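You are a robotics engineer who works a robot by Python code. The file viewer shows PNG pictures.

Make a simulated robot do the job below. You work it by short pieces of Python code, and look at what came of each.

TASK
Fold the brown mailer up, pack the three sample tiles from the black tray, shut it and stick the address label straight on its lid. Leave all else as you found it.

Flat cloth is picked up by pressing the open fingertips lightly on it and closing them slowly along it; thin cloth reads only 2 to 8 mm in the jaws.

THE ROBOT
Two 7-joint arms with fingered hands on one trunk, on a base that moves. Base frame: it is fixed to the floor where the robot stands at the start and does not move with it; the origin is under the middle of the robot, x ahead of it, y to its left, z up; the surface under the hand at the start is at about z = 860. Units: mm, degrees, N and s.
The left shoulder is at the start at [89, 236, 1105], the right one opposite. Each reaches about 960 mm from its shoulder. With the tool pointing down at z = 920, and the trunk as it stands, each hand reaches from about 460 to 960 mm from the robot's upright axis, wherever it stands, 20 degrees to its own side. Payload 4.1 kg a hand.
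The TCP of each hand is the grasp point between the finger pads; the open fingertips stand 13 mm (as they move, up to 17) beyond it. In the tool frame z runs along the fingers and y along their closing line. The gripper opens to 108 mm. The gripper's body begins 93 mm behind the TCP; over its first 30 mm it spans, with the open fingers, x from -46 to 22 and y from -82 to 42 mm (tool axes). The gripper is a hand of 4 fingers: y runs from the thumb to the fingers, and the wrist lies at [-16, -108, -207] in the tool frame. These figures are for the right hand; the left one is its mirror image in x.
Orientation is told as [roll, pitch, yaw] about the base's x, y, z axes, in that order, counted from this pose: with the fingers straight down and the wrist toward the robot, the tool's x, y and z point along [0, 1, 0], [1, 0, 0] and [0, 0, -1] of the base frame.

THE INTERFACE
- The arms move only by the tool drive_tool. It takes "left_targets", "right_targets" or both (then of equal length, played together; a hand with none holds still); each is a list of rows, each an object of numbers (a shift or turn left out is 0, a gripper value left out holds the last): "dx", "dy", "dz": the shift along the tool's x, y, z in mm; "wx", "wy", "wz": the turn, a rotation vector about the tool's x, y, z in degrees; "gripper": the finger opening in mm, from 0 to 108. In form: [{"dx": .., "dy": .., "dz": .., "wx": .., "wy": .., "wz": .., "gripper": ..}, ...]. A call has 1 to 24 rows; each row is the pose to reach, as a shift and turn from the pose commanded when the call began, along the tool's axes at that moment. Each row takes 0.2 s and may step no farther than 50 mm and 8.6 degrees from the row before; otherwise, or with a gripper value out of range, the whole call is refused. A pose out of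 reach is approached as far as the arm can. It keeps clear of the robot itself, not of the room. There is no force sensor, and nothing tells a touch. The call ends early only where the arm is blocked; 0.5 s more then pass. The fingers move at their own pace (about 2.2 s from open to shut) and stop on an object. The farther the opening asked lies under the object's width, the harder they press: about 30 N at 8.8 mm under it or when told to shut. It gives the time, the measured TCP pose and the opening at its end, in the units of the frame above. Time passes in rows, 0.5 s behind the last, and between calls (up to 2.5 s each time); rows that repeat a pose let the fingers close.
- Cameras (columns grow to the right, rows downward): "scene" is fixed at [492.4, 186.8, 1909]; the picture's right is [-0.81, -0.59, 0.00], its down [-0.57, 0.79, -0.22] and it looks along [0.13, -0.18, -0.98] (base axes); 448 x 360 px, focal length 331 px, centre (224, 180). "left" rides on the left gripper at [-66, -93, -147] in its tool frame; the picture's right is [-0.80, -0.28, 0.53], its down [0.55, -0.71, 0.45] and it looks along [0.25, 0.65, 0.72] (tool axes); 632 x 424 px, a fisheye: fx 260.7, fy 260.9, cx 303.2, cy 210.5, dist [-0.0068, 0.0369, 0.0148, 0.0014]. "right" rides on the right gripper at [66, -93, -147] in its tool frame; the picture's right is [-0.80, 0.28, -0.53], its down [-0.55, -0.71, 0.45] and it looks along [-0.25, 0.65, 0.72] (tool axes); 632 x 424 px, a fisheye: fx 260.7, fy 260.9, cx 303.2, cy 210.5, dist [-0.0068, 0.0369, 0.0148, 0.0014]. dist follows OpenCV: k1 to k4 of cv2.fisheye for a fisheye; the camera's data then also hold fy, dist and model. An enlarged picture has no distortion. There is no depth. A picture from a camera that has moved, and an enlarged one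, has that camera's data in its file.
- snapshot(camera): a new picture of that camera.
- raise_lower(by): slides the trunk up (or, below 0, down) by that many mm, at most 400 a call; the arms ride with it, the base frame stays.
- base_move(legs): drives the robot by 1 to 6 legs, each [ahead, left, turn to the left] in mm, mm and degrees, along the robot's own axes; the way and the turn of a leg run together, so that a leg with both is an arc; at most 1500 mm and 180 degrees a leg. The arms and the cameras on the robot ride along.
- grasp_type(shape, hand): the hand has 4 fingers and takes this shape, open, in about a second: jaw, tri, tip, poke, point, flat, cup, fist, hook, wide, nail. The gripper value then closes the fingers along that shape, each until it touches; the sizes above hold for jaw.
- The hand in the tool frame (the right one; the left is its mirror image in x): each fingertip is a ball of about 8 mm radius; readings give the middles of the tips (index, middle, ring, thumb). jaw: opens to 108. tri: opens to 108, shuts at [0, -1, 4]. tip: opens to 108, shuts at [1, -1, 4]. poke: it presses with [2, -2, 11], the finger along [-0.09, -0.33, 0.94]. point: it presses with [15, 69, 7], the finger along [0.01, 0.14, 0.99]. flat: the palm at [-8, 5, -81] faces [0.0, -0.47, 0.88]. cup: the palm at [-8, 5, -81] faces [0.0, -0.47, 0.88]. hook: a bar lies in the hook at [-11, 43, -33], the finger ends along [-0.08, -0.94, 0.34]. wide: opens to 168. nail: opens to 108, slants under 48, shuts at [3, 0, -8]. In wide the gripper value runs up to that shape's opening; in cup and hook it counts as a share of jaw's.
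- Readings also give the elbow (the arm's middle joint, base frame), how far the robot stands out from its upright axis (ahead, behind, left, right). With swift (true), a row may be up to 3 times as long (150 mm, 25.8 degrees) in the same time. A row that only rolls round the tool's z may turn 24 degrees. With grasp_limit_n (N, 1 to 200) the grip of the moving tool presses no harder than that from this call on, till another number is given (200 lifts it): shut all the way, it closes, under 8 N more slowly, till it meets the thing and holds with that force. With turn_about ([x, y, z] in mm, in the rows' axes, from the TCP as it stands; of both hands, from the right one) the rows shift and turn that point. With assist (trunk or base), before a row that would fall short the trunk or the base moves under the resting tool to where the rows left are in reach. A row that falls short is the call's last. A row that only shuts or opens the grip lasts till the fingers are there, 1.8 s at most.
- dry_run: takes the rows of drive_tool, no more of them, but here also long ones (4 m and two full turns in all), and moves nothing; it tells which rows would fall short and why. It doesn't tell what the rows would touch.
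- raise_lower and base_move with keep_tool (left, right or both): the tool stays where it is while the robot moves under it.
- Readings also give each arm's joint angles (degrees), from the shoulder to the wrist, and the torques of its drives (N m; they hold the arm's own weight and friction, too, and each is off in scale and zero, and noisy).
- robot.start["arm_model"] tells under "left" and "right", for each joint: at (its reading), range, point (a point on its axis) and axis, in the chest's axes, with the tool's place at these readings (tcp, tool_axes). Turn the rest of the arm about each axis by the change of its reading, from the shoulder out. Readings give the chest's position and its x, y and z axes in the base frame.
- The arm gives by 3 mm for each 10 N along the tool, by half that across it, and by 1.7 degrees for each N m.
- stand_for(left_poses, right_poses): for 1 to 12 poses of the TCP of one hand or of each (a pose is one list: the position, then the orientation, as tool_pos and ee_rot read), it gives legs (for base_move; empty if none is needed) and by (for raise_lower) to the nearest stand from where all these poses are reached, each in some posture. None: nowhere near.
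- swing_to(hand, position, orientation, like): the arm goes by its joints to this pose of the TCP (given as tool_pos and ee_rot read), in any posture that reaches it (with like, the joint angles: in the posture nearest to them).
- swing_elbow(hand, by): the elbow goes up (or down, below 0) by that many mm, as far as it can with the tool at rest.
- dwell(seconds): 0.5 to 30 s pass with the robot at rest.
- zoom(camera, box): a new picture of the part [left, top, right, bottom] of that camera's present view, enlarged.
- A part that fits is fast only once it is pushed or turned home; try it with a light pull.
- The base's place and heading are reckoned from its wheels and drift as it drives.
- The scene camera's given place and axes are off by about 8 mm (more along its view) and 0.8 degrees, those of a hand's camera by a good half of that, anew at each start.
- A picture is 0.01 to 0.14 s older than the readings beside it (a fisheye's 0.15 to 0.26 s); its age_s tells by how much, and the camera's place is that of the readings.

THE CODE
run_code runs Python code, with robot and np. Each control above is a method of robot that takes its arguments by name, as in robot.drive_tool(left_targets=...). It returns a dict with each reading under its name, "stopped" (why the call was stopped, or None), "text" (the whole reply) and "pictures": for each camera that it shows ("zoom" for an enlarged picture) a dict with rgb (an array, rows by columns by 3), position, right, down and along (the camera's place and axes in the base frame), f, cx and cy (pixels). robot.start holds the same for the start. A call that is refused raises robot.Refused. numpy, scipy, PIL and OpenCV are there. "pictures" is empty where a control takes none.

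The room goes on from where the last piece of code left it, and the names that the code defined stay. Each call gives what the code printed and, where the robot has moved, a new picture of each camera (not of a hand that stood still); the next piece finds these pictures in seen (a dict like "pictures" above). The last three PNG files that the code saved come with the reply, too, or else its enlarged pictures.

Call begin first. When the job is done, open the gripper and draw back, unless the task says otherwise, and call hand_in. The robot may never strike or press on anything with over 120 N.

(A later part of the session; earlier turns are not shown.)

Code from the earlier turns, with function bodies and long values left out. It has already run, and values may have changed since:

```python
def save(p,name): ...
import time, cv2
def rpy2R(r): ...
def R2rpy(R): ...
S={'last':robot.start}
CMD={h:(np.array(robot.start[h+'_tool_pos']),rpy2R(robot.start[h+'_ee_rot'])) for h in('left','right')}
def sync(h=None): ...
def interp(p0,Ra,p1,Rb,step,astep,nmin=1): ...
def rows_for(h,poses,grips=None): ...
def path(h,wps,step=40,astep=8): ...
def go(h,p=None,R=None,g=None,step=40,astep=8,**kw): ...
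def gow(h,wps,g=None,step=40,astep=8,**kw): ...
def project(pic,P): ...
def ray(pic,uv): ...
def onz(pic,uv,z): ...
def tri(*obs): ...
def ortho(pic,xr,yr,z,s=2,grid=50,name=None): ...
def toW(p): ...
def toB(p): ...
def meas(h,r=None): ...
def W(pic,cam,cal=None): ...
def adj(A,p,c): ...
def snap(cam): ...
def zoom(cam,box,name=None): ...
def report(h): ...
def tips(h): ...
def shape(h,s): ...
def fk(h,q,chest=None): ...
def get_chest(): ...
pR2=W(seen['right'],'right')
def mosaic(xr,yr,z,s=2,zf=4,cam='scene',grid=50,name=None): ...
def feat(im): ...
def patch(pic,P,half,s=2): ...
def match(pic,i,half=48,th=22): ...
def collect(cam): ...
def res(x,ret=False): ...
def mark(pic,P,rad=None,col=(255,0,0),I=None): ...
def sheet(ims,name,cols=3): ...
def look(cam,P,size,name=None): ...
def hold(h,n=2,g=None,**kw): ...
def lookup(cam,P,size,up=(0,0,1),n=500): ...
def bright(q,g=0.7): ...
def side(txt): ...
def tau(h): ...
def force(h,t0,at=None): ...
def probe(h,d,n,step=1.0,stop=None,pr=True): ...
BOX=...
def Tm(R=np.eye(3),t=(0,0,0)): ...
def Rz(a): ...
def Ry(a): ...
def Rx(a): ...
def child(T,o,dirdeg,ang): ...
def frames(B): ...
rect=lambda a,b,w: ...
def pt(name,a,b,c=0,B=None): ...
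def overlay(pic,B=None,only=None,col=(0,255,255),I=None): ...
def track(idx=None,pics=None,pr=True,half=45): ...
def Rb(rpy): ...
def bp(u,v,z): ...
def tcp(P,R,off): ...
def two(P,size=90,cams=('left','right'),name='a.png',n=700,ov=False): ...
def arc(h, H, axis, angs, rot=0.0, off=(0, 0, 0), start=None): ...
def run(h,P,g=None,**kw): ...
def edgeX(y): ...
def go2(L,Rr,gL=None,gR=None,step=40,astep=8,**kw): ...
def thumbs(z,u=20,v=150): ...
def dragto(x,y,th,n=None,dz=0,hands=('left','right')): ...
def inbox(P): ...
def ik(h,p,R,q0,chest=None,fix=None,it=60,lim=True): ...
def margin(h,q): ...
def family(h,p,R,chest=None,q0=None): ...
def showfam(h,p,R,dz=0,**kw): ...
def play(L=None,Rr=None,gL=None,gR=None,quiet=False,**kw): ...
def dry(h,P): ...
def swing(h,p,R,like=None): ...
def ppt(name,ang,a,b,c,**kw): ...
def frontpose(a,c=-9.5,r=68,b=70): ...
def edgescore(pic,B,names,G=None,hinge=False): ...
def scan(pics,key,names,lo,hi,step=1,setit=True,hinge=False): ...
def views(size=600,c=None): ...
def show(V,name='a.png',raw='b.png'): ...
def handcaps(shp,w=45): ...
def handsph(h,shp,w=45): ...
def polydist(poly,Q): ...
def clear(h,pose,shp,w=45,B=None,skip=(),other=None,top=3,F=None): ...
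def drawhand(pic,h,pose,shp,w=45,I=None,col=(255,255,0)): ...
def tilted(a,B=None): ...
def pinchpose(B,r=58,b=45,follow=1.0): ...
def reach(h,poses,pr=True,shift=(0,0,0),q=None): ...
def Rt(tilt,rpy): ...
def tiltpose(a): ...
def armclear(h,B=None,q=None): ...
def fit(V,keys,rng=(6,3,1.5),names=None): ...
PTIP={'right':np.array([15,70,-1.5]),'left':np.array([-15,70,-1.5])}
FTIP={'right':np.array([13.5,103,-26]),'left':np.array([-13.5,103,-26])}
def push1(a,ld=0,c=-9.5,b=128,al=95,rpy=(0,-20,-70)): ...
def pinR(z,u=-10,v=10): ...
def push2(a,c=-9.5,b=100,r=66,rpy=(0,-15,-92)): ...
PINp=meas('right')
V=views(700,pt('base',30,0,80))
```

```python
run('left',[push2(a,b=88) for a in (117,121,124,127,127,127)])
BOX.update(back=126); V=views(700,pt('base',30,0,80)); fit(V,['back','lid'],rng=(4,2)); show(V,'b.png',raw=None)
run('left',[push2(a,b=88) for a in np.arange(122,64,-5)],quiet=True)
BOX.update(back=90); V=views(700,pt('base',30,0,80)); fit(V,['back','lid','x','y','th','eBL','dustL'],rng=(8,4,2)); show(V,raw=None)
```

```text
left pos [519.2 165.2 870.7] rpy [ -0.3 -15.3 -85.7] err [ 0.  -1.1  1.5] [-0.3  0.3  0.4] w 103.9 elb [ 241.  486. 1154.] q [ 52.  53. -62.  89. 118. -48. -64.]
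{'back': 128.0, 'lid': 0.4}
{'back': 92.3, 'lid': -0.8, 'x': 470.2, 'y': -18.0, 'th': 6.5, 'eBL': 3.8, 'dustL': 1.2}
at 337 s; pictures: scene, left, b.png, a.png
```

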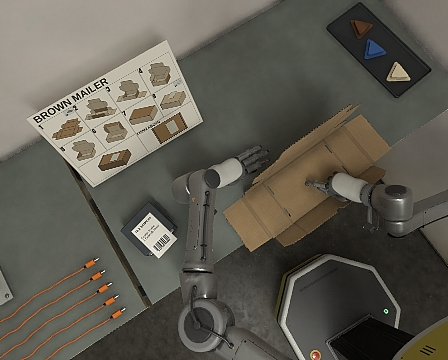

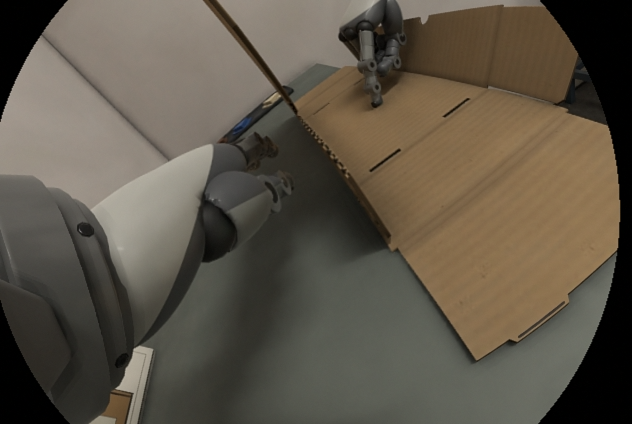

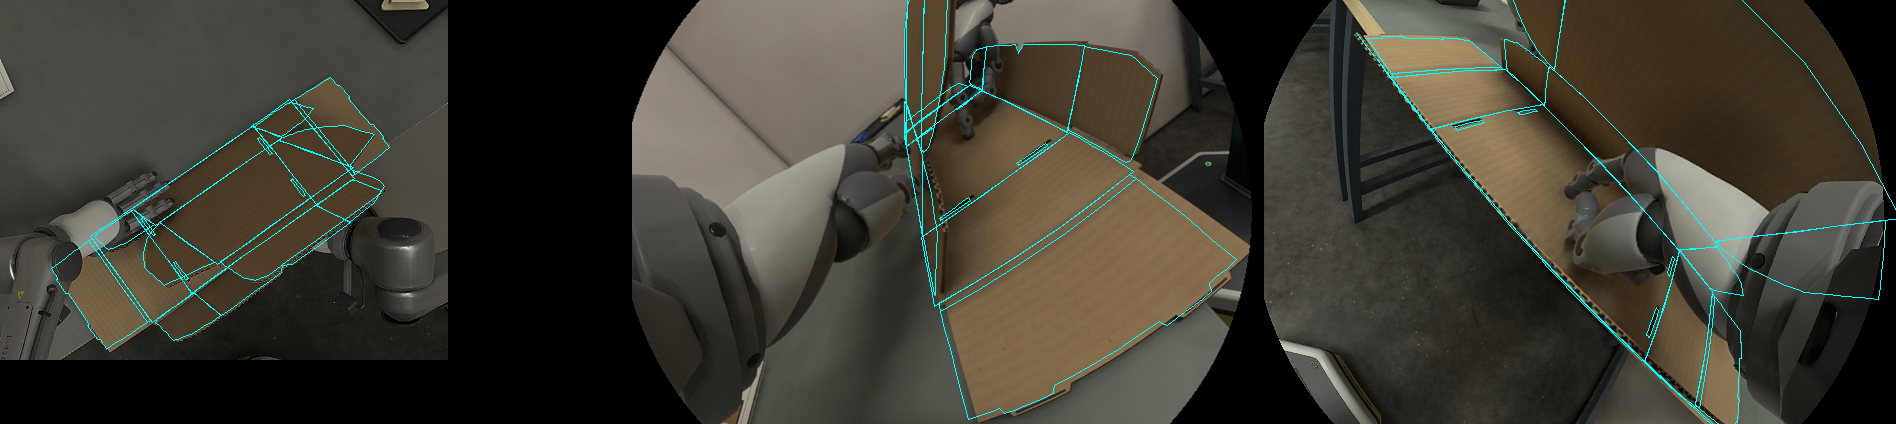

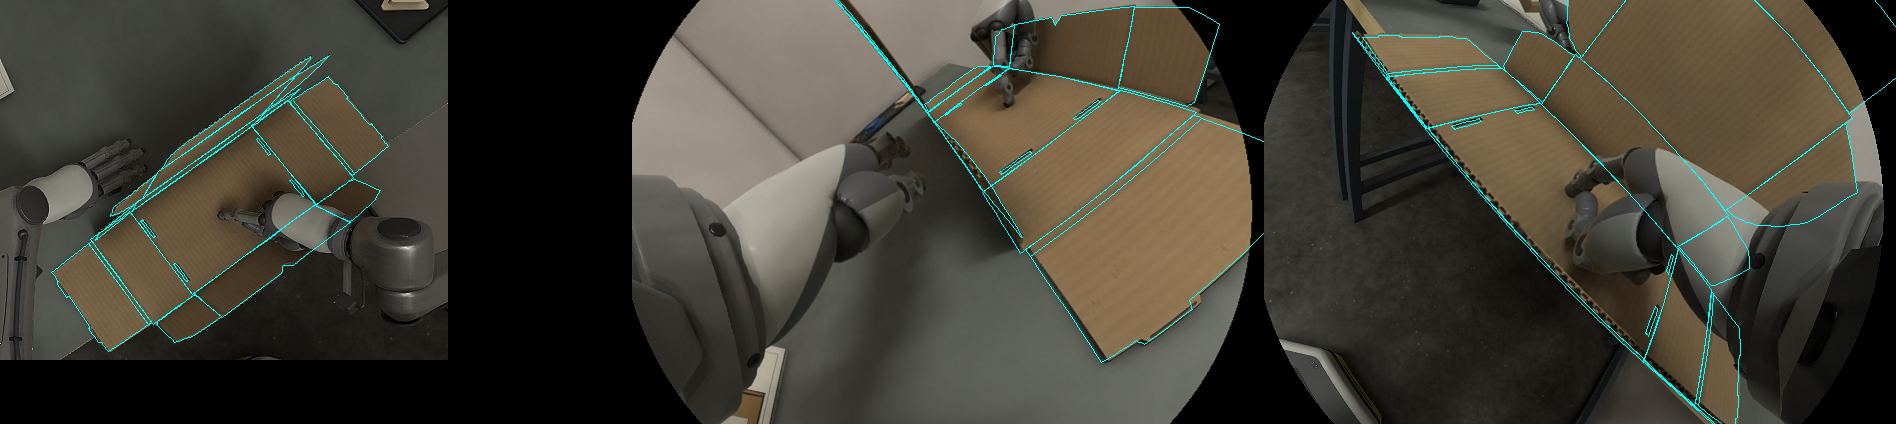

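```python
def obst(h,pose,shp,w=45):
    N,P,Rd=handsph(h,shp,w); Pw=pose[0]+P@pose[1].T
    d=np.linalg.norm(np.maximum(np.maximum(np.array([490,395,860])-Pw,Pw-np.array([650,570,942])),0),axis=1)-Rd
    return d.min()
TIPS={'point':PTIP,'flat':FTIP,'poke':{'right':np.array([2,3,3.5]),'left':np.array([-2,3,3.5])}}
def earsign(k): return {'eBL':-1,'eBR':1,'eFL':1,'eFR':-1}[k]
def earpose(h,k,a,rpy,shp,r=60,ht=42,c=-9.5):
    R=Rb(list(rpy)); return tcp(pt(k,r,earsign(k)*ht,c,BOX|{k:a}),R,TIPS[shp][h]),R
def ikok(h,Ps,shift=(0,0,0)):
    q=np.array(S['last'][h+'_joint angles']); cp,cR=get_chest(); mm=99; ey=0
    for p,R in Ps:
        q,ok,pts=ik(h,p,R,q,(cp+np.array(shift),cR),it=40)
        if not ok: return -1,0
        mm=min(mm,margin(h,q).min()); ey=max(ey,abs(pts[3][1]))
    return mm,ey
def search(h,posefn,states,shp,lo,hi,skip,other=None,n=250,w=45,seed=0,cap=18,shift=(0,0,0),pref=None):
    rng=np.random.default_rng(seed); lo=np.array(lo,float); hi=np.array(hi,float); Fs=[frames(BOX|s) for s in states]
    def ev(x):
        Ps=[posefn(x,i) for i in range(len(states))]; m=cap; why=None
        for P,F in zip(Ps,Fs):
            c=clear(h,P,shp,w,F=F,skip=skip,other=other,top=1)[0]; o=obst(h,P,shp,w)-10
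            if c[0]<m: m,why=c[0],c
            if o<m: m,why=o,'block'
        return m-(0 if pref is None else pref(x)),why,Ps
    C=[]
    for i in range(n):
        x=lo+(hi-lo)*rng.random(len(lo)) if i<n//2 else np.clip(max(C,key=lambda c:c[0])[1]+(hi-lo)*rng.normal(size=len(lo))*0.1,lo,hi)
        m,why,Ps=ev(x); ikm=None
        if not C or m>max(c[0] for c in C):
            ikm=ikok(h,Ps,shift)
            if ikm[0]<8 or (h=='right' and ikm[1]>590): m-=50
        C.append((m,x,why,ikm))
    b=max(C,key=lambda c:c[0]); print(shp,'score %.1f'%b[0],b[1].round(),b[2],b[3]); return b[1]
angs=[-15,0,25,50,75,100,130]
def lerp(x,a): k=np.clip(a/130,0,1); return x[:3]*(1-k)+x[3:6]*k
t=time.time()
for shp in('point','flat'):
    x=search('left',lambda x,i:earpose('left','eBL',angs[i],lerp(x,angs[i]),shp),[{'eBL':max(a,0)} for a in angs],shp,[-25,-40,-110,-25,-40,-90],[25,5,-50,25,5,-10],[('eBL','index2')],other=(PINp,'point',0),n=160,pref=lambda x:np.abs(x[:3]-x[3:]).sum()*0.02)
print(time.time()-t)
```

```text
point score 5.1 [-25.  -3. -92. -18. -15. -18.] (7.0, 'eBL', 'index1') (np.float64(20.50176825395488), np.float64(551.6213295375366))
flat score 4.4 [-25.   5. -95. -13.  -5. -20.] (6.3, 'eBL', 'index1') (np.float64(16.2031504703139), np.float64(557.0385469669689))
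13.353046655654907
at 337 s; pictures: none, as the robot has not moved
```

```python
angs=[-20,0,15,30,50,75,100,130]
sk=[('eBL','index2'),('eBL','index1')]
xBL=search('left',lambda x,i:earpose('left','eBL',angs[i],lerp(x,angs[i]),'point',r=62),[{'eBL':max(a,0)} for a in angs],'point',[-35,-25,-105,-35,-25,-60],[10,10,-70,10,10,0],sk,other=(PINp,'point',0),n=300,pref=lambda x:np.abs(x[:3]-x[3:]).sum()*0.02)
for a in angs:
    P=earpose('left','eBL',a,lerp(xBL,a),'point',r=62); print(a,clear('left',P,'point',0,BOX|{'eBL':max(a,0)},other=(PINp,'point',0),top=5),round(obst('left',P,'point')))
```

```text
point score 17.0 [-21. -10. -89. -22. -17. -48.] None (np.float64(29.573478949633028), np.float64(540.3925330395732))
-20 [(20.8, 'eBL', 'index2'), (37.4, 'table', 'index2'), (41.7, 'sideL', 'index2'), (50.1, 'spL', 'index2'), (53.2, 'inL', 'index2')] 44
0 [(0.2, 'eBL', 'index2'), (33.5, 'sideL', 'index2'), (36.5, 'table', 'index2'), (38.4, 'spL', 'index2'), (41.4, 'inL', 'index2')] 40
15 [(0.2, 'eBL', 'index2'), (32.4, 'sideL', 'index2'), (35.9, 'table', 'index2'), (36.5, 'spL', 'index2'), (39.5, 'inL', 'index2')] 36
30 [(0.2, 'eBL', 'index2'), (31.8, 'sideL', 'index2'), (35.3, 'table', 'index2'), (36.7, 'inL', 'middle1'), (37.7, 'spL', 'index2')] 34
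50 [(0.2, 'eBL', 'index2'), (31.0, 'sideL', 'index2'), (34.5, 'inL', 'middle1'), (34.5, 'table', 'index2'), (40.7, 'spL', 'ring0')] 35
75 [(0.2, 'eBL', 'index2'), (30.4, 'sideL', 'index2'), (32.1, 'inL', 'middle1'), (33.9, 'table', 'index2'), (34.7, 'spL', 'middle1')] 43
100 [(0.2, 'eBL', 'index2'), (30.1, 'sideL', 'middle1'), (30.2, 'base', 'index2'), (30.4, 'spL', 'middle1'), (31.8, 'inL', 'middle1')] 69
130 [(0.2, 'eBL', 'index2'), (28.3, 'sideL', 'middle1'), (30.5, 'base', 'index2'), (30.6, 'dustL', 'ring0'), (31.8, 'table', 'middle1')] 104
at 337 s; pictures: none, as the robot has not moved
```

```python
def sweep(h,k,x,a0,a1,shp='point',r=62,st=6,**kw):
    A=np.arange(a0,a1+1e-6*np.sign(a1-a0),st*np.sign(a1-a0)); A=np.r_[A,a1]
    return run(h,[earpose(h,k,a,lerp(x,a),shp,r=r) for a in A],**kw)
p,R=CMD['left']; go('left',p+[25,50,40],quiet=True); shape('left','point')
P=earpose('left','eBL',-20,lerp(xBL,0),'point',r=62)
gow('left',[(P[0]+[10,10,40],P[1]),P],step=20)
sweep('left','eBL',xBL,-15,90)
BOX['eBL']=90; V=views(600,pt('base',30,0,40)); fit(V,['back','eBL'],rng=(8,4,2)); show(V,raw=None)
```

```text
left point [[-14.6, 68.7, -0.8], [10.3, -6.6, -58.6], [26.6, -9.7, -63.9], [-12.4, 38.2, -31.4]] 0.0
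left pos [563.9 239.7 885.4] rpy [-21.2  -9.8 -82.3] err [ 0.1 -0.8 -1.6] [0.  0.1 0.1] w 0.0 elb [ 307.  395. 1169.] q [ 62.  39. -58.  43. 125. -84. -71.]
left pos [445.9 174.9 877.6] rpy [-22.1 -14.8 -53.9] err [ 0.5 -2.2  0.2] [-0.2  0.2  0.2] w 0.0 elb [ 193.  545. 1188.] q [ 49.  65. -71. 107. 118. -25. -31.]
{'back': 91.6, 'eBL': 91.3}
at 345 s; pictures: scene, left, a.png
```

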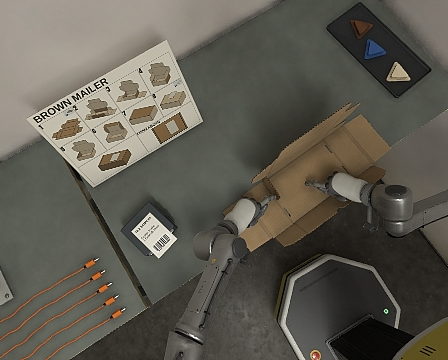

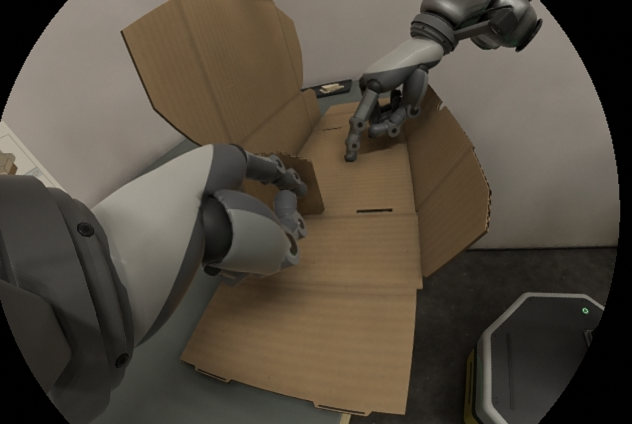

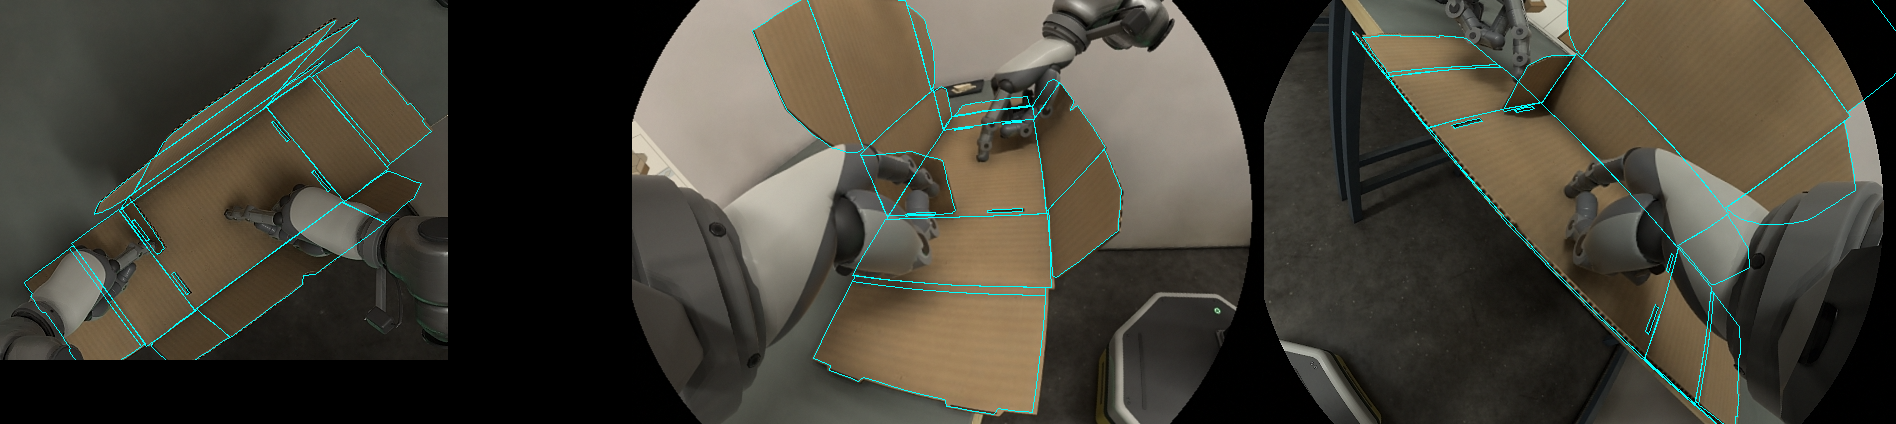

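```python
sweep('left','eBL',xBL,96,121,quiet=True); hold('left',2,quiet=True)
BOX['eBL']=121; V=views(600,pt('base',30,0,40)); fit(V,['back','eBL'],rng=(8,4,2))
sweep('left','eBL',xBL,115,62)
BOX['eBL']=85; V=views(600,pt('base',30,0,40)); fit(V,['back','eBL','x','y','th'],rng=(10,4,2)); show(V,raw=None)
```

```text
{'back': 88.7, 'eBL': 118.1}
left pos [464.6 207.5 882.4] rpy [-21.8 -13.4 -62.7] err [-1.1 -3.2 -0.5] [-0.2  0.1  0.2] w 103.6 elb [ 202.  531. 1179.] q [ 48.  62. -63.  95. 127. -44. -45.]
{'back': 87.3, 'eBL': 83.0, 'x': 469.3, 'y': -18.5, 'th': 6.7}
at 351 s; pictures: scene, right, left, a.png
```

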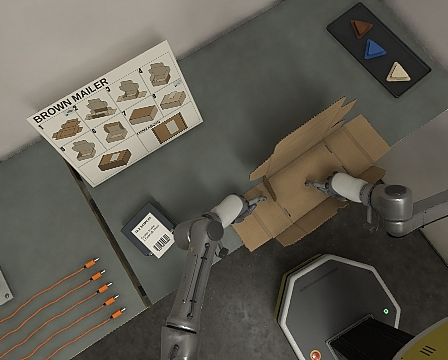

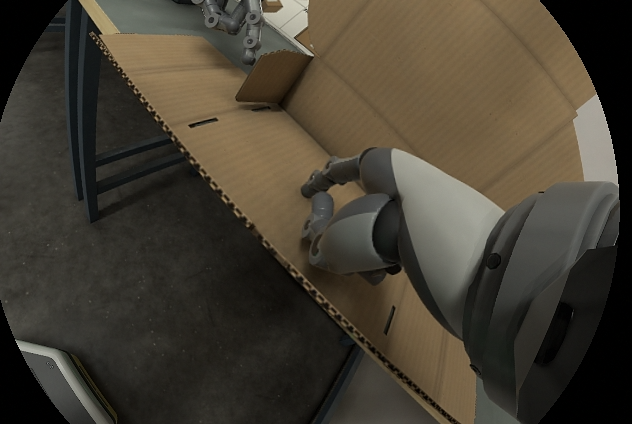

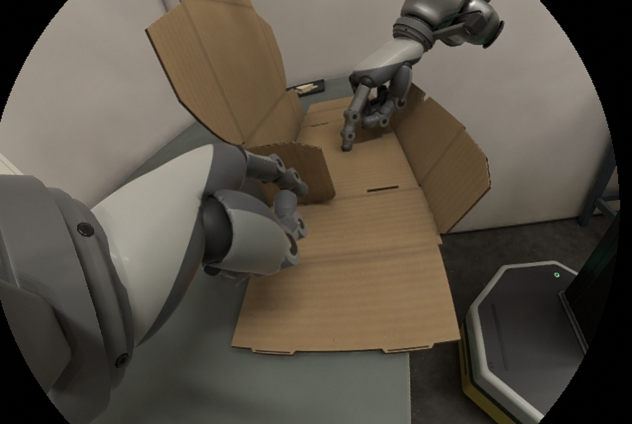

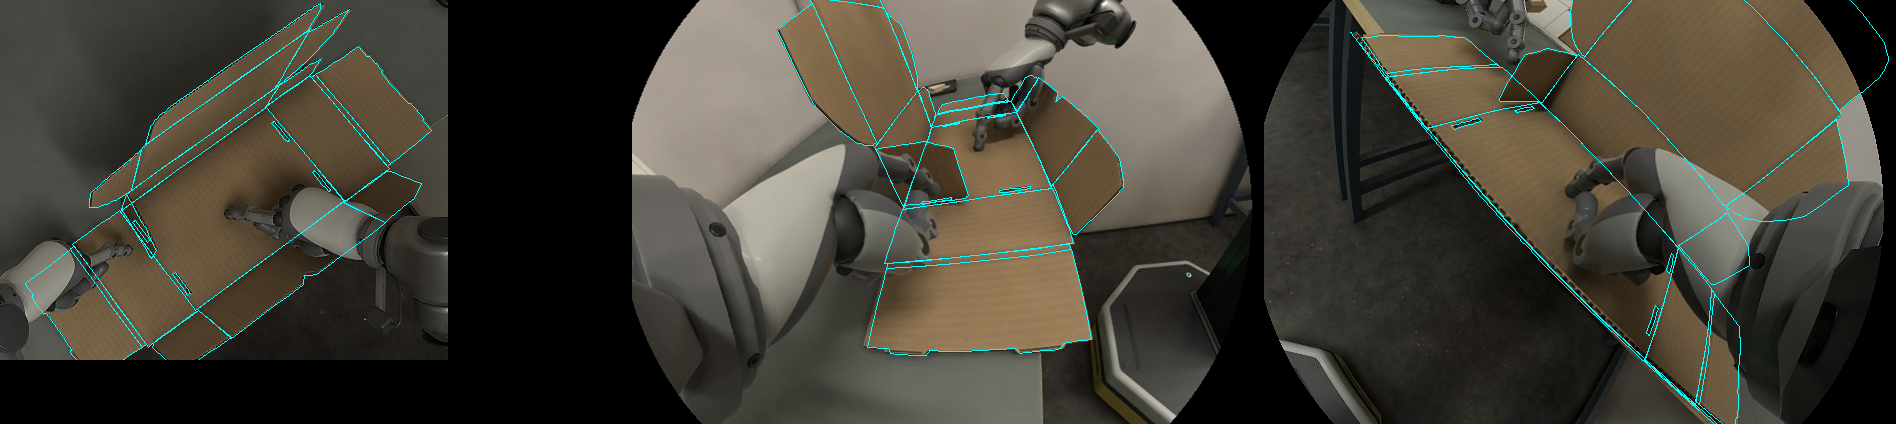

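```python
p,R=CMD['left']; go('left',p+[-40,40,110],quiet=True)
go('right',CMD['right'][0]+[0,0,20],step=7,quiet=True); go('right',CMD['right'][0]+[0,-20,110],quiet=True); go('right',bp(-60,-210,1010),Rb([10,-10,45]))
def pinL(z,u=-5,v=-10,rpy=(0,-5,-25)):
    R=Rb(list(rpy)); return tcp(bp(u,v,z),R,PTIP['left']),R
print(clear('left',pinL(870),'point',0,skip=[('base','index'),('table','index')])); reach('left',[pinL(1000),pinL(870)])
sk=[('eBR','index2'),('eBR','index1')]
xBR=search('right',lambda x,i:earpose('right','eBR',angs[i],lerp(x,angs[i]),'point',r=62),[{'eBR':max(a,0)} for a in angs],'point',[-10,-25,55,-10,-25,0],[35,10,100,35,10,60],sk,other=(pinL(870),'point',0),n=300,pref=lambda x:np.abs(x[:3]-x[3:]).sum()*0.02)
Ps=[earpose('right','eBR',a,lerp(xBR,a),'point',r=62) for a in angs]
for a,P in zip(angs,Ps): print(a,clear('right',P,'point',0,BOX|{'eBR':max(a,0)},other=(pinL(870),'point',0),top=3,skip=sk))
reach('right',Ps)
```

```text
right pos [ 433.9 -233.3 1011.6] rpy [ 10.  -10.3  51.7] err [-0.3  0.8  1.6] [ 0.2 -0.2 -0. ] w 103.7 elb [ 116. -593. 1235.] q [ 38.  79. -46. 127.  89. -38.   1.]
[(13.5, 'front', 'thumb0'), (16.2, 'base', 'thumb1'), (19.7, 'table', 'thumb1')]
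    left ok [ 57.  38. -74. 134.  22. -91.  82.] margin 10 j4 elb [ 290.  396. 1123.]
    left ok [ 46.  35. -83. 121.   6. -78.  83.] margin 23 j4 elb [ 247.  398. 1058.]
point score 11.3 [ 30. -11.  58.  28. -14.  57.] (11.4, 'eBR', 'thumb2') (np.float64(26.68011557816022), np.float64(498.39465700958533))
-20 [(19.1, 'eBR', 'thumb2'), (33.5, 'table', 'ring1'), (41.3, 'inR', 'thumb1')]
0 [(11.4, 'eBR', 'thumb2'), (33.1, 'inR', 'middle1'), (33.4, 'sideR', 'index2')]
15 [(15.3, 'eBR', 'thumb2'), (32.2, 'inR', 'middle1'), (33.0, 'sideR', 'index2')]
30 [(19.6, 'eBR', 'index0'), (32.3, 'inR', 'ring1'), (33.7, 'sideR', 'index2')]
50 [(23.4, 'eBR', 'index0'), (33.0, 'inR', 'ring1'), (34.6, 'sideR', 'index2')]
75 [(25.2, 'eBR', 'index0'), (33.5, 'inR', 'ring1'), (34.8, 'spR', 'ring0')]
100 [(23.0, 'eBR', 'index0'), (33.5, 'inR', 'ring1'), (33.5, 'spR', 'ring1')]
130 [(15.1, 'eBR', 'index0'), (19.1, 'dustR', 'ring0'), (32.7, 'sideR', 'middle1')]
    right ok [ 61.  34. -45.  29. 120. -86. -63.] margin 27 j4 elb [ 317. -368. 1151.]
    right ok [ 56.  41. -47.  44. 124. -81. -58.] margin 34 j6 elb [ 289. -417. 1141.]
    right ok [ 52.  45. -47.  53. 125. -78. -55.] margin 37 j6 elb [ 270. -444. 1137.]
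    right ok [ 50.  48. -48.  61. 126. -74. -53.] margin 38 j5 elb [ 253. -465. 1134.]
    right ok [ 47.  51. -48.  69. 126. -70. -50.] margin 38 j5 elb [ 234. -485. 1133.]
    right ok [ 45.  53. -49.  78. 125. -65. -47.] margin 39 j5 elb [ 220. -497. 1131.]
    right ok [ 44.  53. -50.  83. 124. -60. -44.] margin 40 j5 elb [ 217. -498. 1128.]
    right ok [ 45.  51. -51.  84. 122. -57. -42.] margin 42 j5 elb [ 227. -486. 1123.]
at 356 s; pictures: scene, right, left
```

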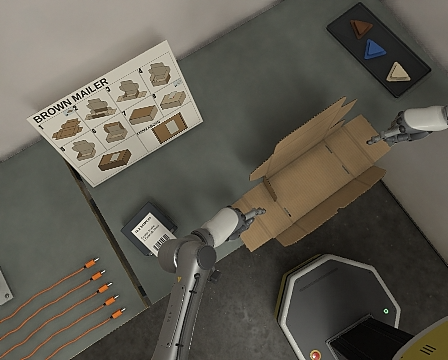

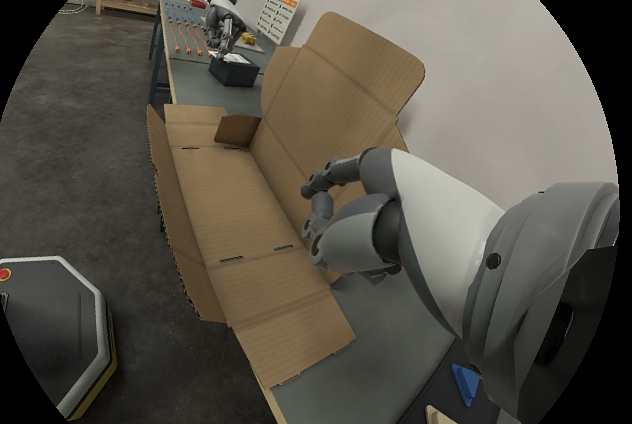

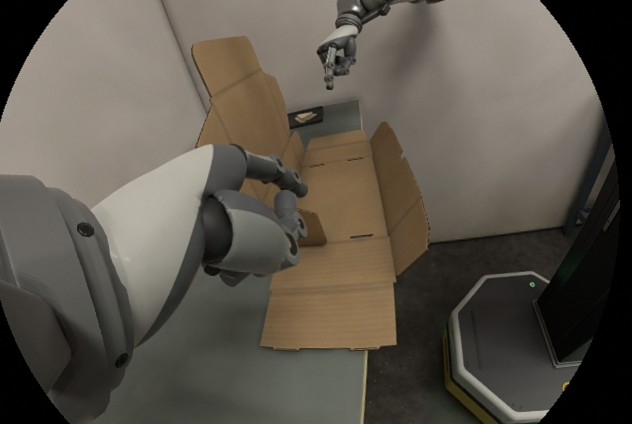

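```python
pl=W(seen['left'],'left'); print('bench corner',onz(pl,(357,100),860),onz(pl,(300,103),860))
pr=W(pR2['raw'],'right'); print(onz(pr,(396,419),860),onz(pr,(404,300),860))
SHP={'left':('point',0),'right':('point',0)}
def safe(h,wps,skip=(),minc=3,do=True,step=30,g=None,shp=None,w=None,quiet=False,astep=8):
    shp=shp or SHP[h][0]; w=SHP[h][1] if w is None else w; oh='left' if h=='right' else 'right'
    Pf=path(h,wps,10,4); F=frames(BOX); other=(CMD[oh],)+SHP[oh]
    cs=[(clear(h,P,shp,w,F=F,skip=skip,other=other,top=1)[0],i) for i,P in enumerate(Pf)]; c=min(cs[1:] or cs); o=min(obst(h,P,shp,w) for P in Pf)
    P=path(h,wps,step,astep); mm,ey=ikok(h,P)
    print('path',h,'clear',c,'of',len(Pf),'block %.0f'%o,'ik margin %.0f elbow %.0f'%(mm,ey))
    if c[0][0]<minc or o<10: raise RuntimeError('not clear')
    if do: return run(h,P,g,quiet=quiet)
safe('left',[pinL(1000),pinL(882)]); go('left',*pinL(878),quiet=True); t0L=tau('left')
for z in(870,865,862): go('left',*pinL(z),quiet=True); print(z,force('left',t0L,tips('left')[0]))
P0=Ps[0]
safe('right',[(P0[0]+[-90,-60,70],P0[1]),(P0[0]+[0,-55,30],P0[1]),P0])
```

```text
bench corner [ 461.9 -632.2  860. ] [ 724.2 -743.4  860. ]
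[ 462.9 -643.6  860. ] [ 768.5 -608.5  860. ]
path left clear ((10.2, 'base', 'index2'), 36) of 37 block 138 ik margin 7 elbow 577
left pos [406.    6.  873.3] rpy [  0.1  -5.  -18. ] err [ 1.9 -1.  -1.1] [ 0.1 -0.   0.3] w 103.6 elb [ 261.  399. 1075.] q [ 50.  36. -85. 123.   8. -80.  86.]
870 [ 1.8 -1.4  1.5]
865 [-1.4  0.   7.2]
862 [-2.3  0.4 11.2]
path right clear ((17.5, 'eBR', 'index2'), 25) of 29 block 569 ik margin -1 elbow 0
right pos [ 584.8 -246.3  879.6] rpy [ 30.2 -11.5  64.4] err [-0.5  1.5 -0.9] [ 0.  -0.2 -0.1] w 103.7 elb [ 297. -371. 1112.] q [ 53.  31. -19.  39.  97. -92. -56.]
at 365 s; pictures: scene, right, left
```

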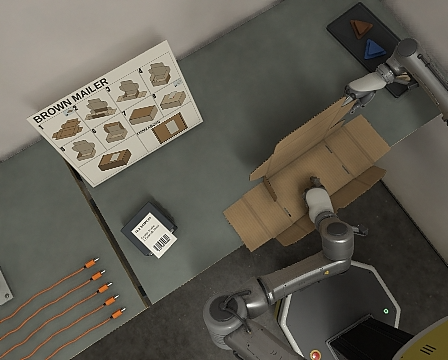

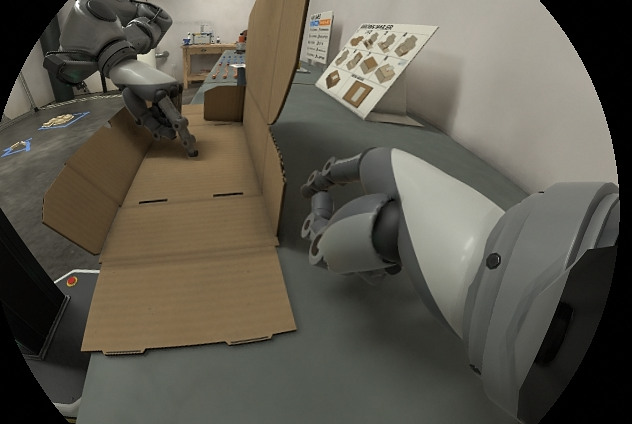

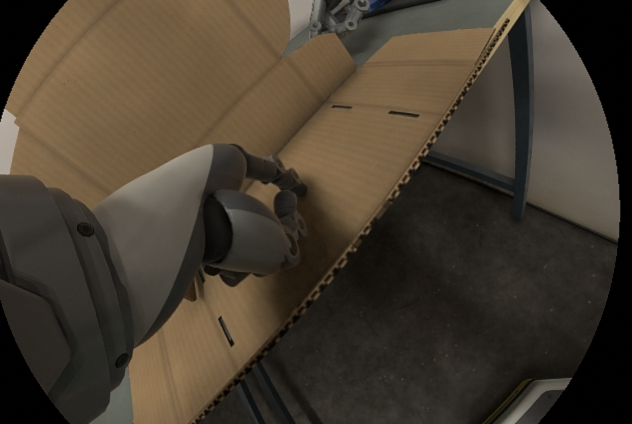

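```python
V=views(600,pt('base',30,0,40)); fit(V,['back','x','y','th'],rng=(3,1.5))
sweep('right','eBR',xBR,-15,122); hold('right',2,quiet=True)
BOX['eBR']=120; V=views(600,pt('base',30,0,40)); fit(V,['back','eBR'],rng=(8,4,2))
sweep('right','eBR',xBR,115,62)
BOX['eBR']=85; V=views(600,pt('base',30,0,40)); fit(V,['back','eBR','x','y','th'],rng=(10,4,2)); show(V,raw=None)
```

```text
{'back': 87.7, 'x': 470.0, 'y': -18.5, 'th': 6.6}
right pos [ 488.9 -177.1  882.1] rpy [ 28.4 -14.1  63.4] err [0.1 0.8 0.4] [ 0.1  0.1 -0.1] w 0.0 elb [ 185. -430. 1014.] q [ 30.  35. -17.  87.  95. -80. -32.]
{'back': 90.4, 'eBR': 120.6}
right pos [ 501.3 -240.5  881.9] rpy [ 29.  -12.8  63.7] err [ 0.1 -0.8  1.7] [-0.1 -0.2 -0.3] w 103.5 elb [ 192. -443. 1035.] q [ 32.  38. -15.  78.  98. -86. -39.]
{'back': 90.4, 'eBR': 84.4, 'x': 470.5, 'y': -19.0, 'th': 6.6}
at 376 s; pictures: scene, right, left, a.png
```

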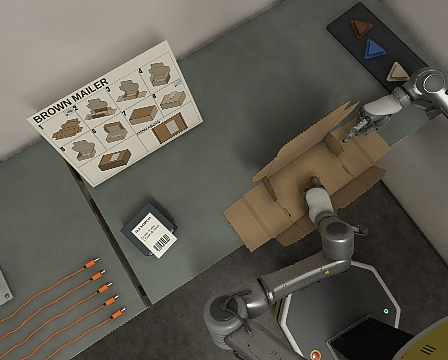

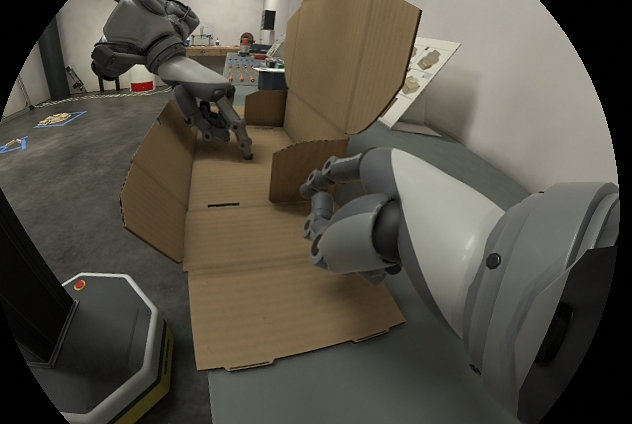

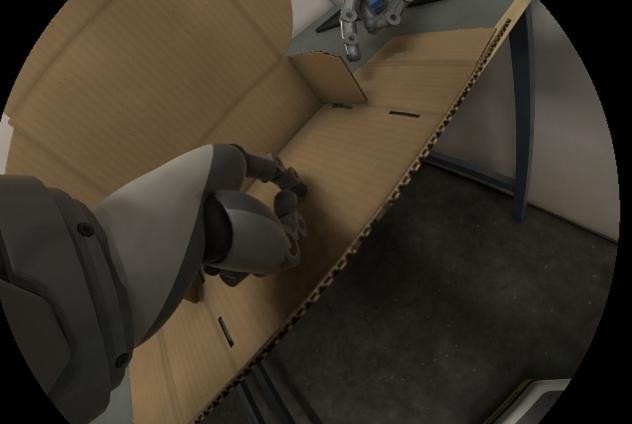

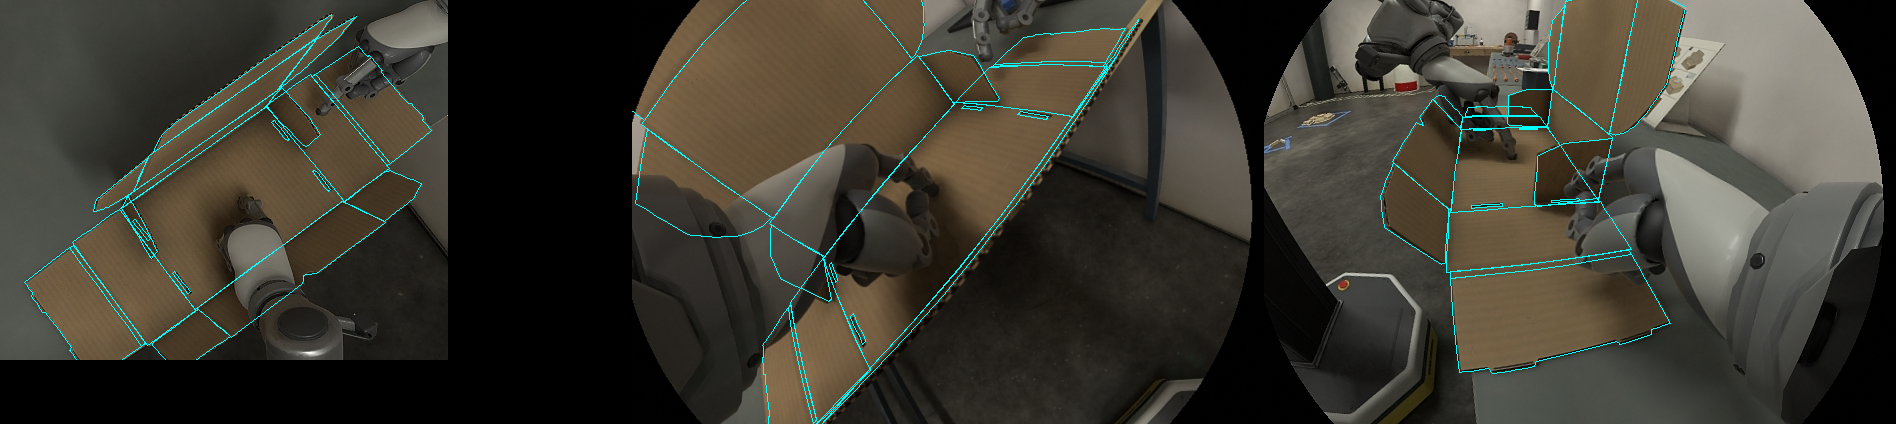

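```python
p,R=CMD['right']; safe('right',[(p+[-20,-30,20],R),(bp(-60,-230,1000),Rb([10,-10,25]))])
safe('left',[pinL(890),pinL(1010)],skip=[('base','index2'),('table','index2')])
shape('left','jaw'); shape('right','nail'); go2((None,None),(None,None),60,40,quiet=True); SHP['left']=('jaw',60); SHP['right']=('nail',40)
V=views(600,pt('base',0,0,40)); fit(V,['front','x','y','th'],rng=(4,2))
def frontpose(a,c=-9.5,r=68,b=60):
    R=Rb([0,-20+np.clip(a-50,0,80)*0.25,10]); return tcp(ppt('front',a,r,b,c),R,[-1,-28.5,-9]),R
for u,v,yaw in((15,35,-70),(20,35,-60)):
    PINL=(bp(u,v,874),Rb([0,0,yaw])); reach('left',[PINL])
    for a in(50,90,128):
        print(a,clear('left',PINL,'jaw',60,BOX|dict(front=a),skip=[('base',''),('table','')],other=(frontpose(a),'nail',40)),clear('right',frontpose(a),'nail',40,BOX|dict(front=a),skip=[('front','thumb2')]))
reach('right',[frontpose(a) for a in(30,50,90,128)])
```

```text
path right clear ((32.5, 'eBR', 'index2'), 1) of 17 block 567 ik margin 13 elbow 525
right pos [ 435.6 -254.1 1000.9] rpy [ 10.3 -10.   31.1] err [-1.6  0.3  0.9] [ 0.3  0.2 -0.4] w 103.5 elb [  70. -522. 1034.] q [ 13.  50. -10. 132.  58. -70.  18.]
path left clear ((20.0, 'front', 'thumb0'), 1) of 15 block 343 ik margin 10 elbow 401
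left pos [ 404.1    6.8 1001.3] rpy [  0.   -4.8 -18.5] err [-1.3  0.1 -1.1] [ 0.1  0.2 -0.1] w 0.2 elb [ 297.  397. 1145.] q [ 60.  39. -76. 136.  25. -91.  85.]
left jaw [[-8.2, 61.1, 4.5], [10.2, 52.4, 4.3], [27.7, 54.3, 2.2], [6.8, -57.5, 3.6]] 100.9
right nail [[-0.2, 60.2, 4.1], [-10.0, -4.5, -52.1], [-26.6, -7.9, -60.8], [-7.4, -57.0, 3.6]] 105.7
{'front': 50.2, 'x': 470.5, 'y': -19.0, 'th': 6.6}
    left ok [ 68.  44. -91. 107.  51. -34.  30.] margin 37 j4 elb [ 308.  413. 1194.]
50 [(11.9, 'back', 'ring0'), (12.4, 'lid', 'ring0'), (30.4, 'dustL', 'flange')] [(14.2, 'front', 'thumb1'), (42.9, 'eFR', 'ring1'), (54.8, 'base', 'index2')]
90 [(11.9, 'back', 'ring0'), (12.4, 'lid', 'ring0'), (30.4, 'dustL', 'flange')] [(16.0, 'front', 'middle1'), (43.8, 'eFR', 'ring1'), (59.2, 'base', 'thumb2')]
128 [(11.9, 'back', 'ring0'), (12.4, 'lid', 'ring0'), (14.9, 'other index1', 'index0')] [(17.5, 'front', 'thumb1'), (37.8, 'lid', 'index0'), (39.6, 'back', 'index0')]
    left ok [ 63.  43. -87. 108.  42. -41.  42.] margin 36 j4 elb [ 298.  416. 1167.]
50 [(1.1, 'back', 'ring0'), (3.3, 'lid', 'ring0'), (39.3, 'dustL', 'flange')] [(14.2, 'front', 'thumb1'), (42.9, 'eFR', 'ring1'), (54.8, 'base', 'index2')]
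90 [(1.1, 'back', 'ring0'), (3.3, 'lid', 'ring0'), (39.3, 'dustL', 'flange')] [(16.0, 'front', 'middle1'), (43.8, 'eFR', 'ring1'), (59.2, 'base', 'thumb2')]
128 [(1.1, 'back', 'ring0'), (3.3, 'lid', 'ring0'), (13.5, 'front', 'thumb0')] [(17.5, 'front', 'thumb1'), (37.8, 'lid', 'index0'), (39.6, 'back', 'index0')]
    right ok [ -3.  18. -43. 132. -18. -68.  32.] margin 12 j4 elb [ -36. -335.  896.]
    right ok [  1.  17. -42. 133. -16. -72.  31.] margin 11 j4 elb [ -12. -331.  895.]
    right ok [ 13.  14. -38. 129.  -3. -88.  30.] margin 15 j4 elb [  78. -311.  908.]
    right ok [ 22.  13. -34. 119.   7. -94.  29.] margin 21 j6 elb [ 136. -293.  928.]
at 385 s; pictures: scene, right, left, 723_zoom.png
```

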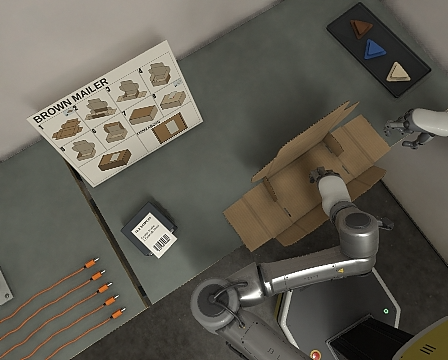

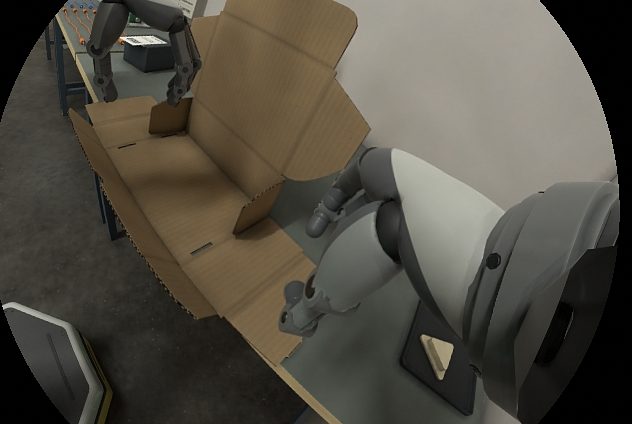

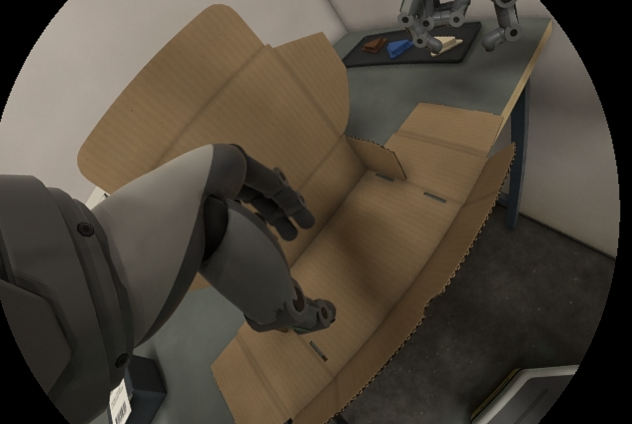

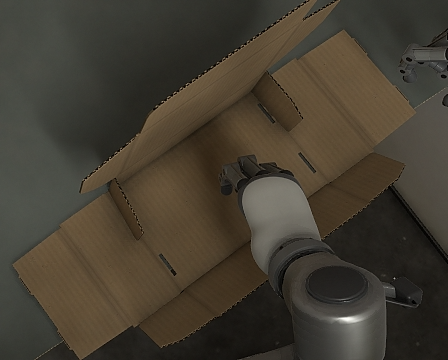

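```python
def pinjaw(h,u,v,yaw,zs=(874,870,866),hi=1000):
    R=Rb([0,0,yaw]); safe(h,[(bp(u,v,hi),R),(bp(u,v,886),R)],skip=[('base',''),('table','')],quiet=True); go(h,bp(u,v,882),quiet=True); t0=tau(h)
    for z in zs: go(h,bp(u,v,z),quiet=True); print(z,force(h,t0),end=' ')
    print(); report(h); return t0
t0L=pinjaw('left',12,35,-70)
P0=frontpose(50,c=-28,r=80)
safe('right',[(P0[0]+[0,-30,90],P0[1]),P0,frontpose(50,c=-16)])
run('right',[frontpose(a) for a in np.arange(50,111,5)])
BOX['front']=110; V=views(600,pt('base',0,0,40)); fit(V,['front','x','y','th'],rng=(6,3,1.5)); show(V,raw=None)
```

```text
path left clear ((14.8, 'back', 'ring0'), 22) of 24 block 262 ik margin 11 elbow 438
874 [ 0.7 -1.7  0.5] 870 [ 1.1 -2.1  9.8] 866 [-0.6  0.7 21.3] 
left pos [478.4  14.2 876.1] rpy [  0.1  -0.2 -63.4] err [-0.  -2.9 10.1] [-0.1 -0.2  0. ] w 60.3 elb [ 292.  420. 1153.] q [ 61.  43. -82. 109.  52. -41.  25.]
path right clear ((5.7, 'front', 'middle1'), 26) of 29 block 463 ik margin -1 elbow 0
STOPPED None [('right hand out of reach, approached as far as the arm can', 'row 5 (row 5: joint 3, 4 at its end (1 is at the shoulder); short by 5.0 mm and 1.0 degrees)')] ['right']
right pos [ 370.5 -143.1  994.8] rpy [  2.  -17.7  19.5] err [  1.6 -58.2  89.2] [1.1 2.8 3.6] w 40.5 elb [ 277. -461. 1385.] q [ 100.   60. -146.  144.  -21.  -66.  137.]
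Traceback (most recent call last):
  File "code65", line 8, in <module>
    safe('right',[(P0[0]+[0,-30,90],P0[1]),P0,frontpose(50,c=-16)])
    ~~~~^^^^^^^^^^^^^^^^^^^^^^^^^^^^^^^^^^^^^^^^^^^^^^^^^^^^^^^^^^^
  File "code62", line 12, in safe
    if do: return run(h,P,g,quiet=quiet)
                  ~~~^^^^^^^^^^^^^^^^^^^
  File "code22", line 9, in run
    def run(h,P,g=None,**kw): return play(L=P,gL=g,**kw) if h=='left' else play(Rr=P,gR=g,**kw)
                                                                           ~~~~^^^^^^^^^^^^^^^^
  File "code30", line 24, in play
    raise RuntimeError('stopped')
RuntimeError: stopped
at 395 s; pictures: scene, right, left
```

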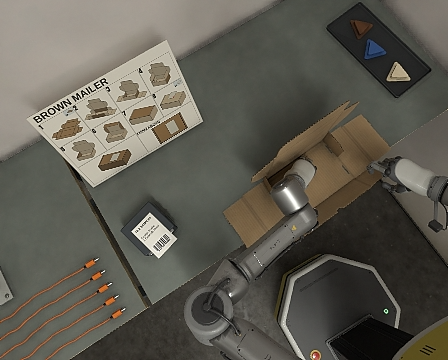

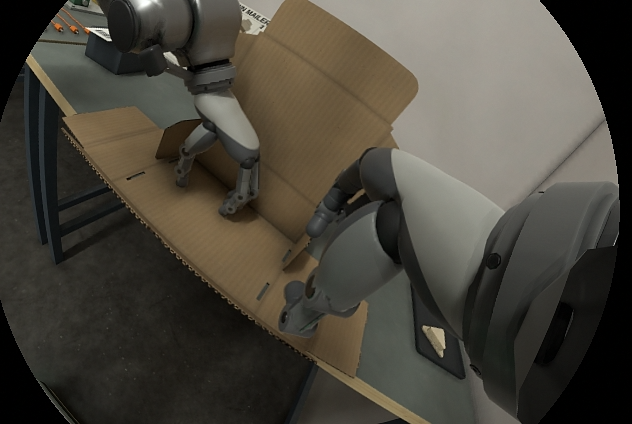

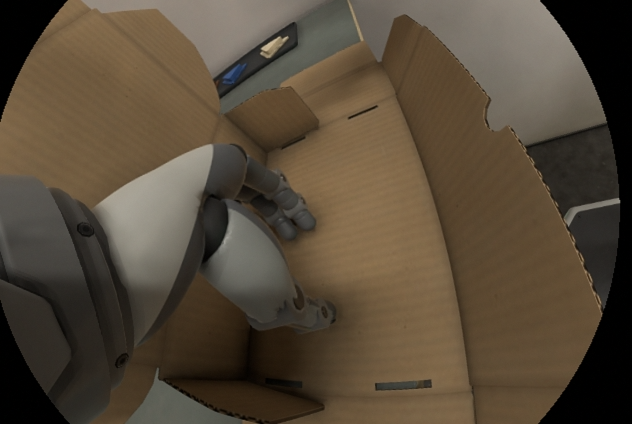

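```python
go('left',bp(12,35,885),quiet=True,step=8)
r=robot.base_move(legs=[[-45,35,0]],keep_tool='both'); S['last']=r; sync(); print(r['robot x, y, heading'],r['stopped']); report('left'); report('right')
showfam('right',*CMD['right'])
```

```text
[-117.5, 154.9, -24.7] None
left pos [476.8  16.1 883.4] rpy [ -0.    0.2 -63.1] err [0. 0. 0.] [0. 0. 0.] w 60.0 elb [ 273.  412. 1166.] q [ 66.  37. -82.  99.  59. -41.  20.]
right pos [ 370.5 -144.5  993.9] rpy [  2.  -17.7  19.5] err [0. 0. 0.] [0. 0. 0.] w 40.5 elb [ 197. -457. 1399.] q [ 102.   67. -146.  136.  -23.  -53.  137.]
   [ 104.   64. -150.  135.  -25.  -53.  142.] elb [ 212. -440. 1412.] margin -3 j3
   [  93.   71. -135.  136.  -19.  -52.  127.] elb [ 186. -484. 1365.] margin 8 j4
   [  80.   74. -120.  138.  -14.  -53.  116.] elb [ 165. -509. 1322.] margin 6 j4
   [  68.   76. -105.  139.   -8.  -54.  105.] elb [ 145. -525. 1282.] margin 5 j4
   [ 55.  75. -90. 140.  -4. -55.  96.] elb [ 127. -535. 1241.] margin 4 j4
   [ 43.  72. -75. 141.   1. -58.  85.] elb [ 107. -538. 1195.] margin 3 j4
   [ 32.  67. -60. 141.   6. -61.  74.] elb [  85. -531. 1139.] margin 3 j4
   [ 21.  57. -45. 142.  11. -67.  59.] elb [  59. -505. 1067.] margin 2 j4
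   [ 13.  40. -30. 142.  15. -76.  39.] elb [  29. -436.  978.] margin 2 j4
   [  9.  15. -15. 141.  14. -89.  13.] elb [   9. -294.  903.] margin 3 j4
   [ 11. -11.   0. 140.   7. -99. -14.] elb [  19. -128.  903.] margin 4 j4
   [  19.  -28.   15.  139.   -1. -103.  -35.] elb [ 43. -23. 951.] margin -5 j2
   [  30.  -38.   30.  139.   -7. -104.  -49.] elb [  65.   32. 1000.] margin -15 j2
   [  41.  -43.   45.  138.  -11. -104.  -58.] elb [  84.   63. 1041.] margin -20 j2
   [  53.  -46.   60.  138.  -13. -103.  -66.] elb [ 100.   81. 1077.] margin -23 j2
   [  65.  -47.   75.  138.  -15. -102.  -73.] elb [ 116.   94. 1111.] margin -24 j2
   [  78.  -46.   90.  137.  -17. -101.  -80.] elb [ 131.  102. 1145.] margin -23 j2
   [  89.  -44.  105.  137.  -19. -100.  -87.] elb [ 149.  105. 1183.] margin -21 j2
   [101. -39. 120. 136. -22. -98. -96.] elb [ 170.  102. 1229.] margin -16 j2
   [ 111.  -31.  135.  134.  -25.  -94. -107.] elb [ 198.   86. 1289.] margin -8 j2
at 398 s; pictures: scene, left
```

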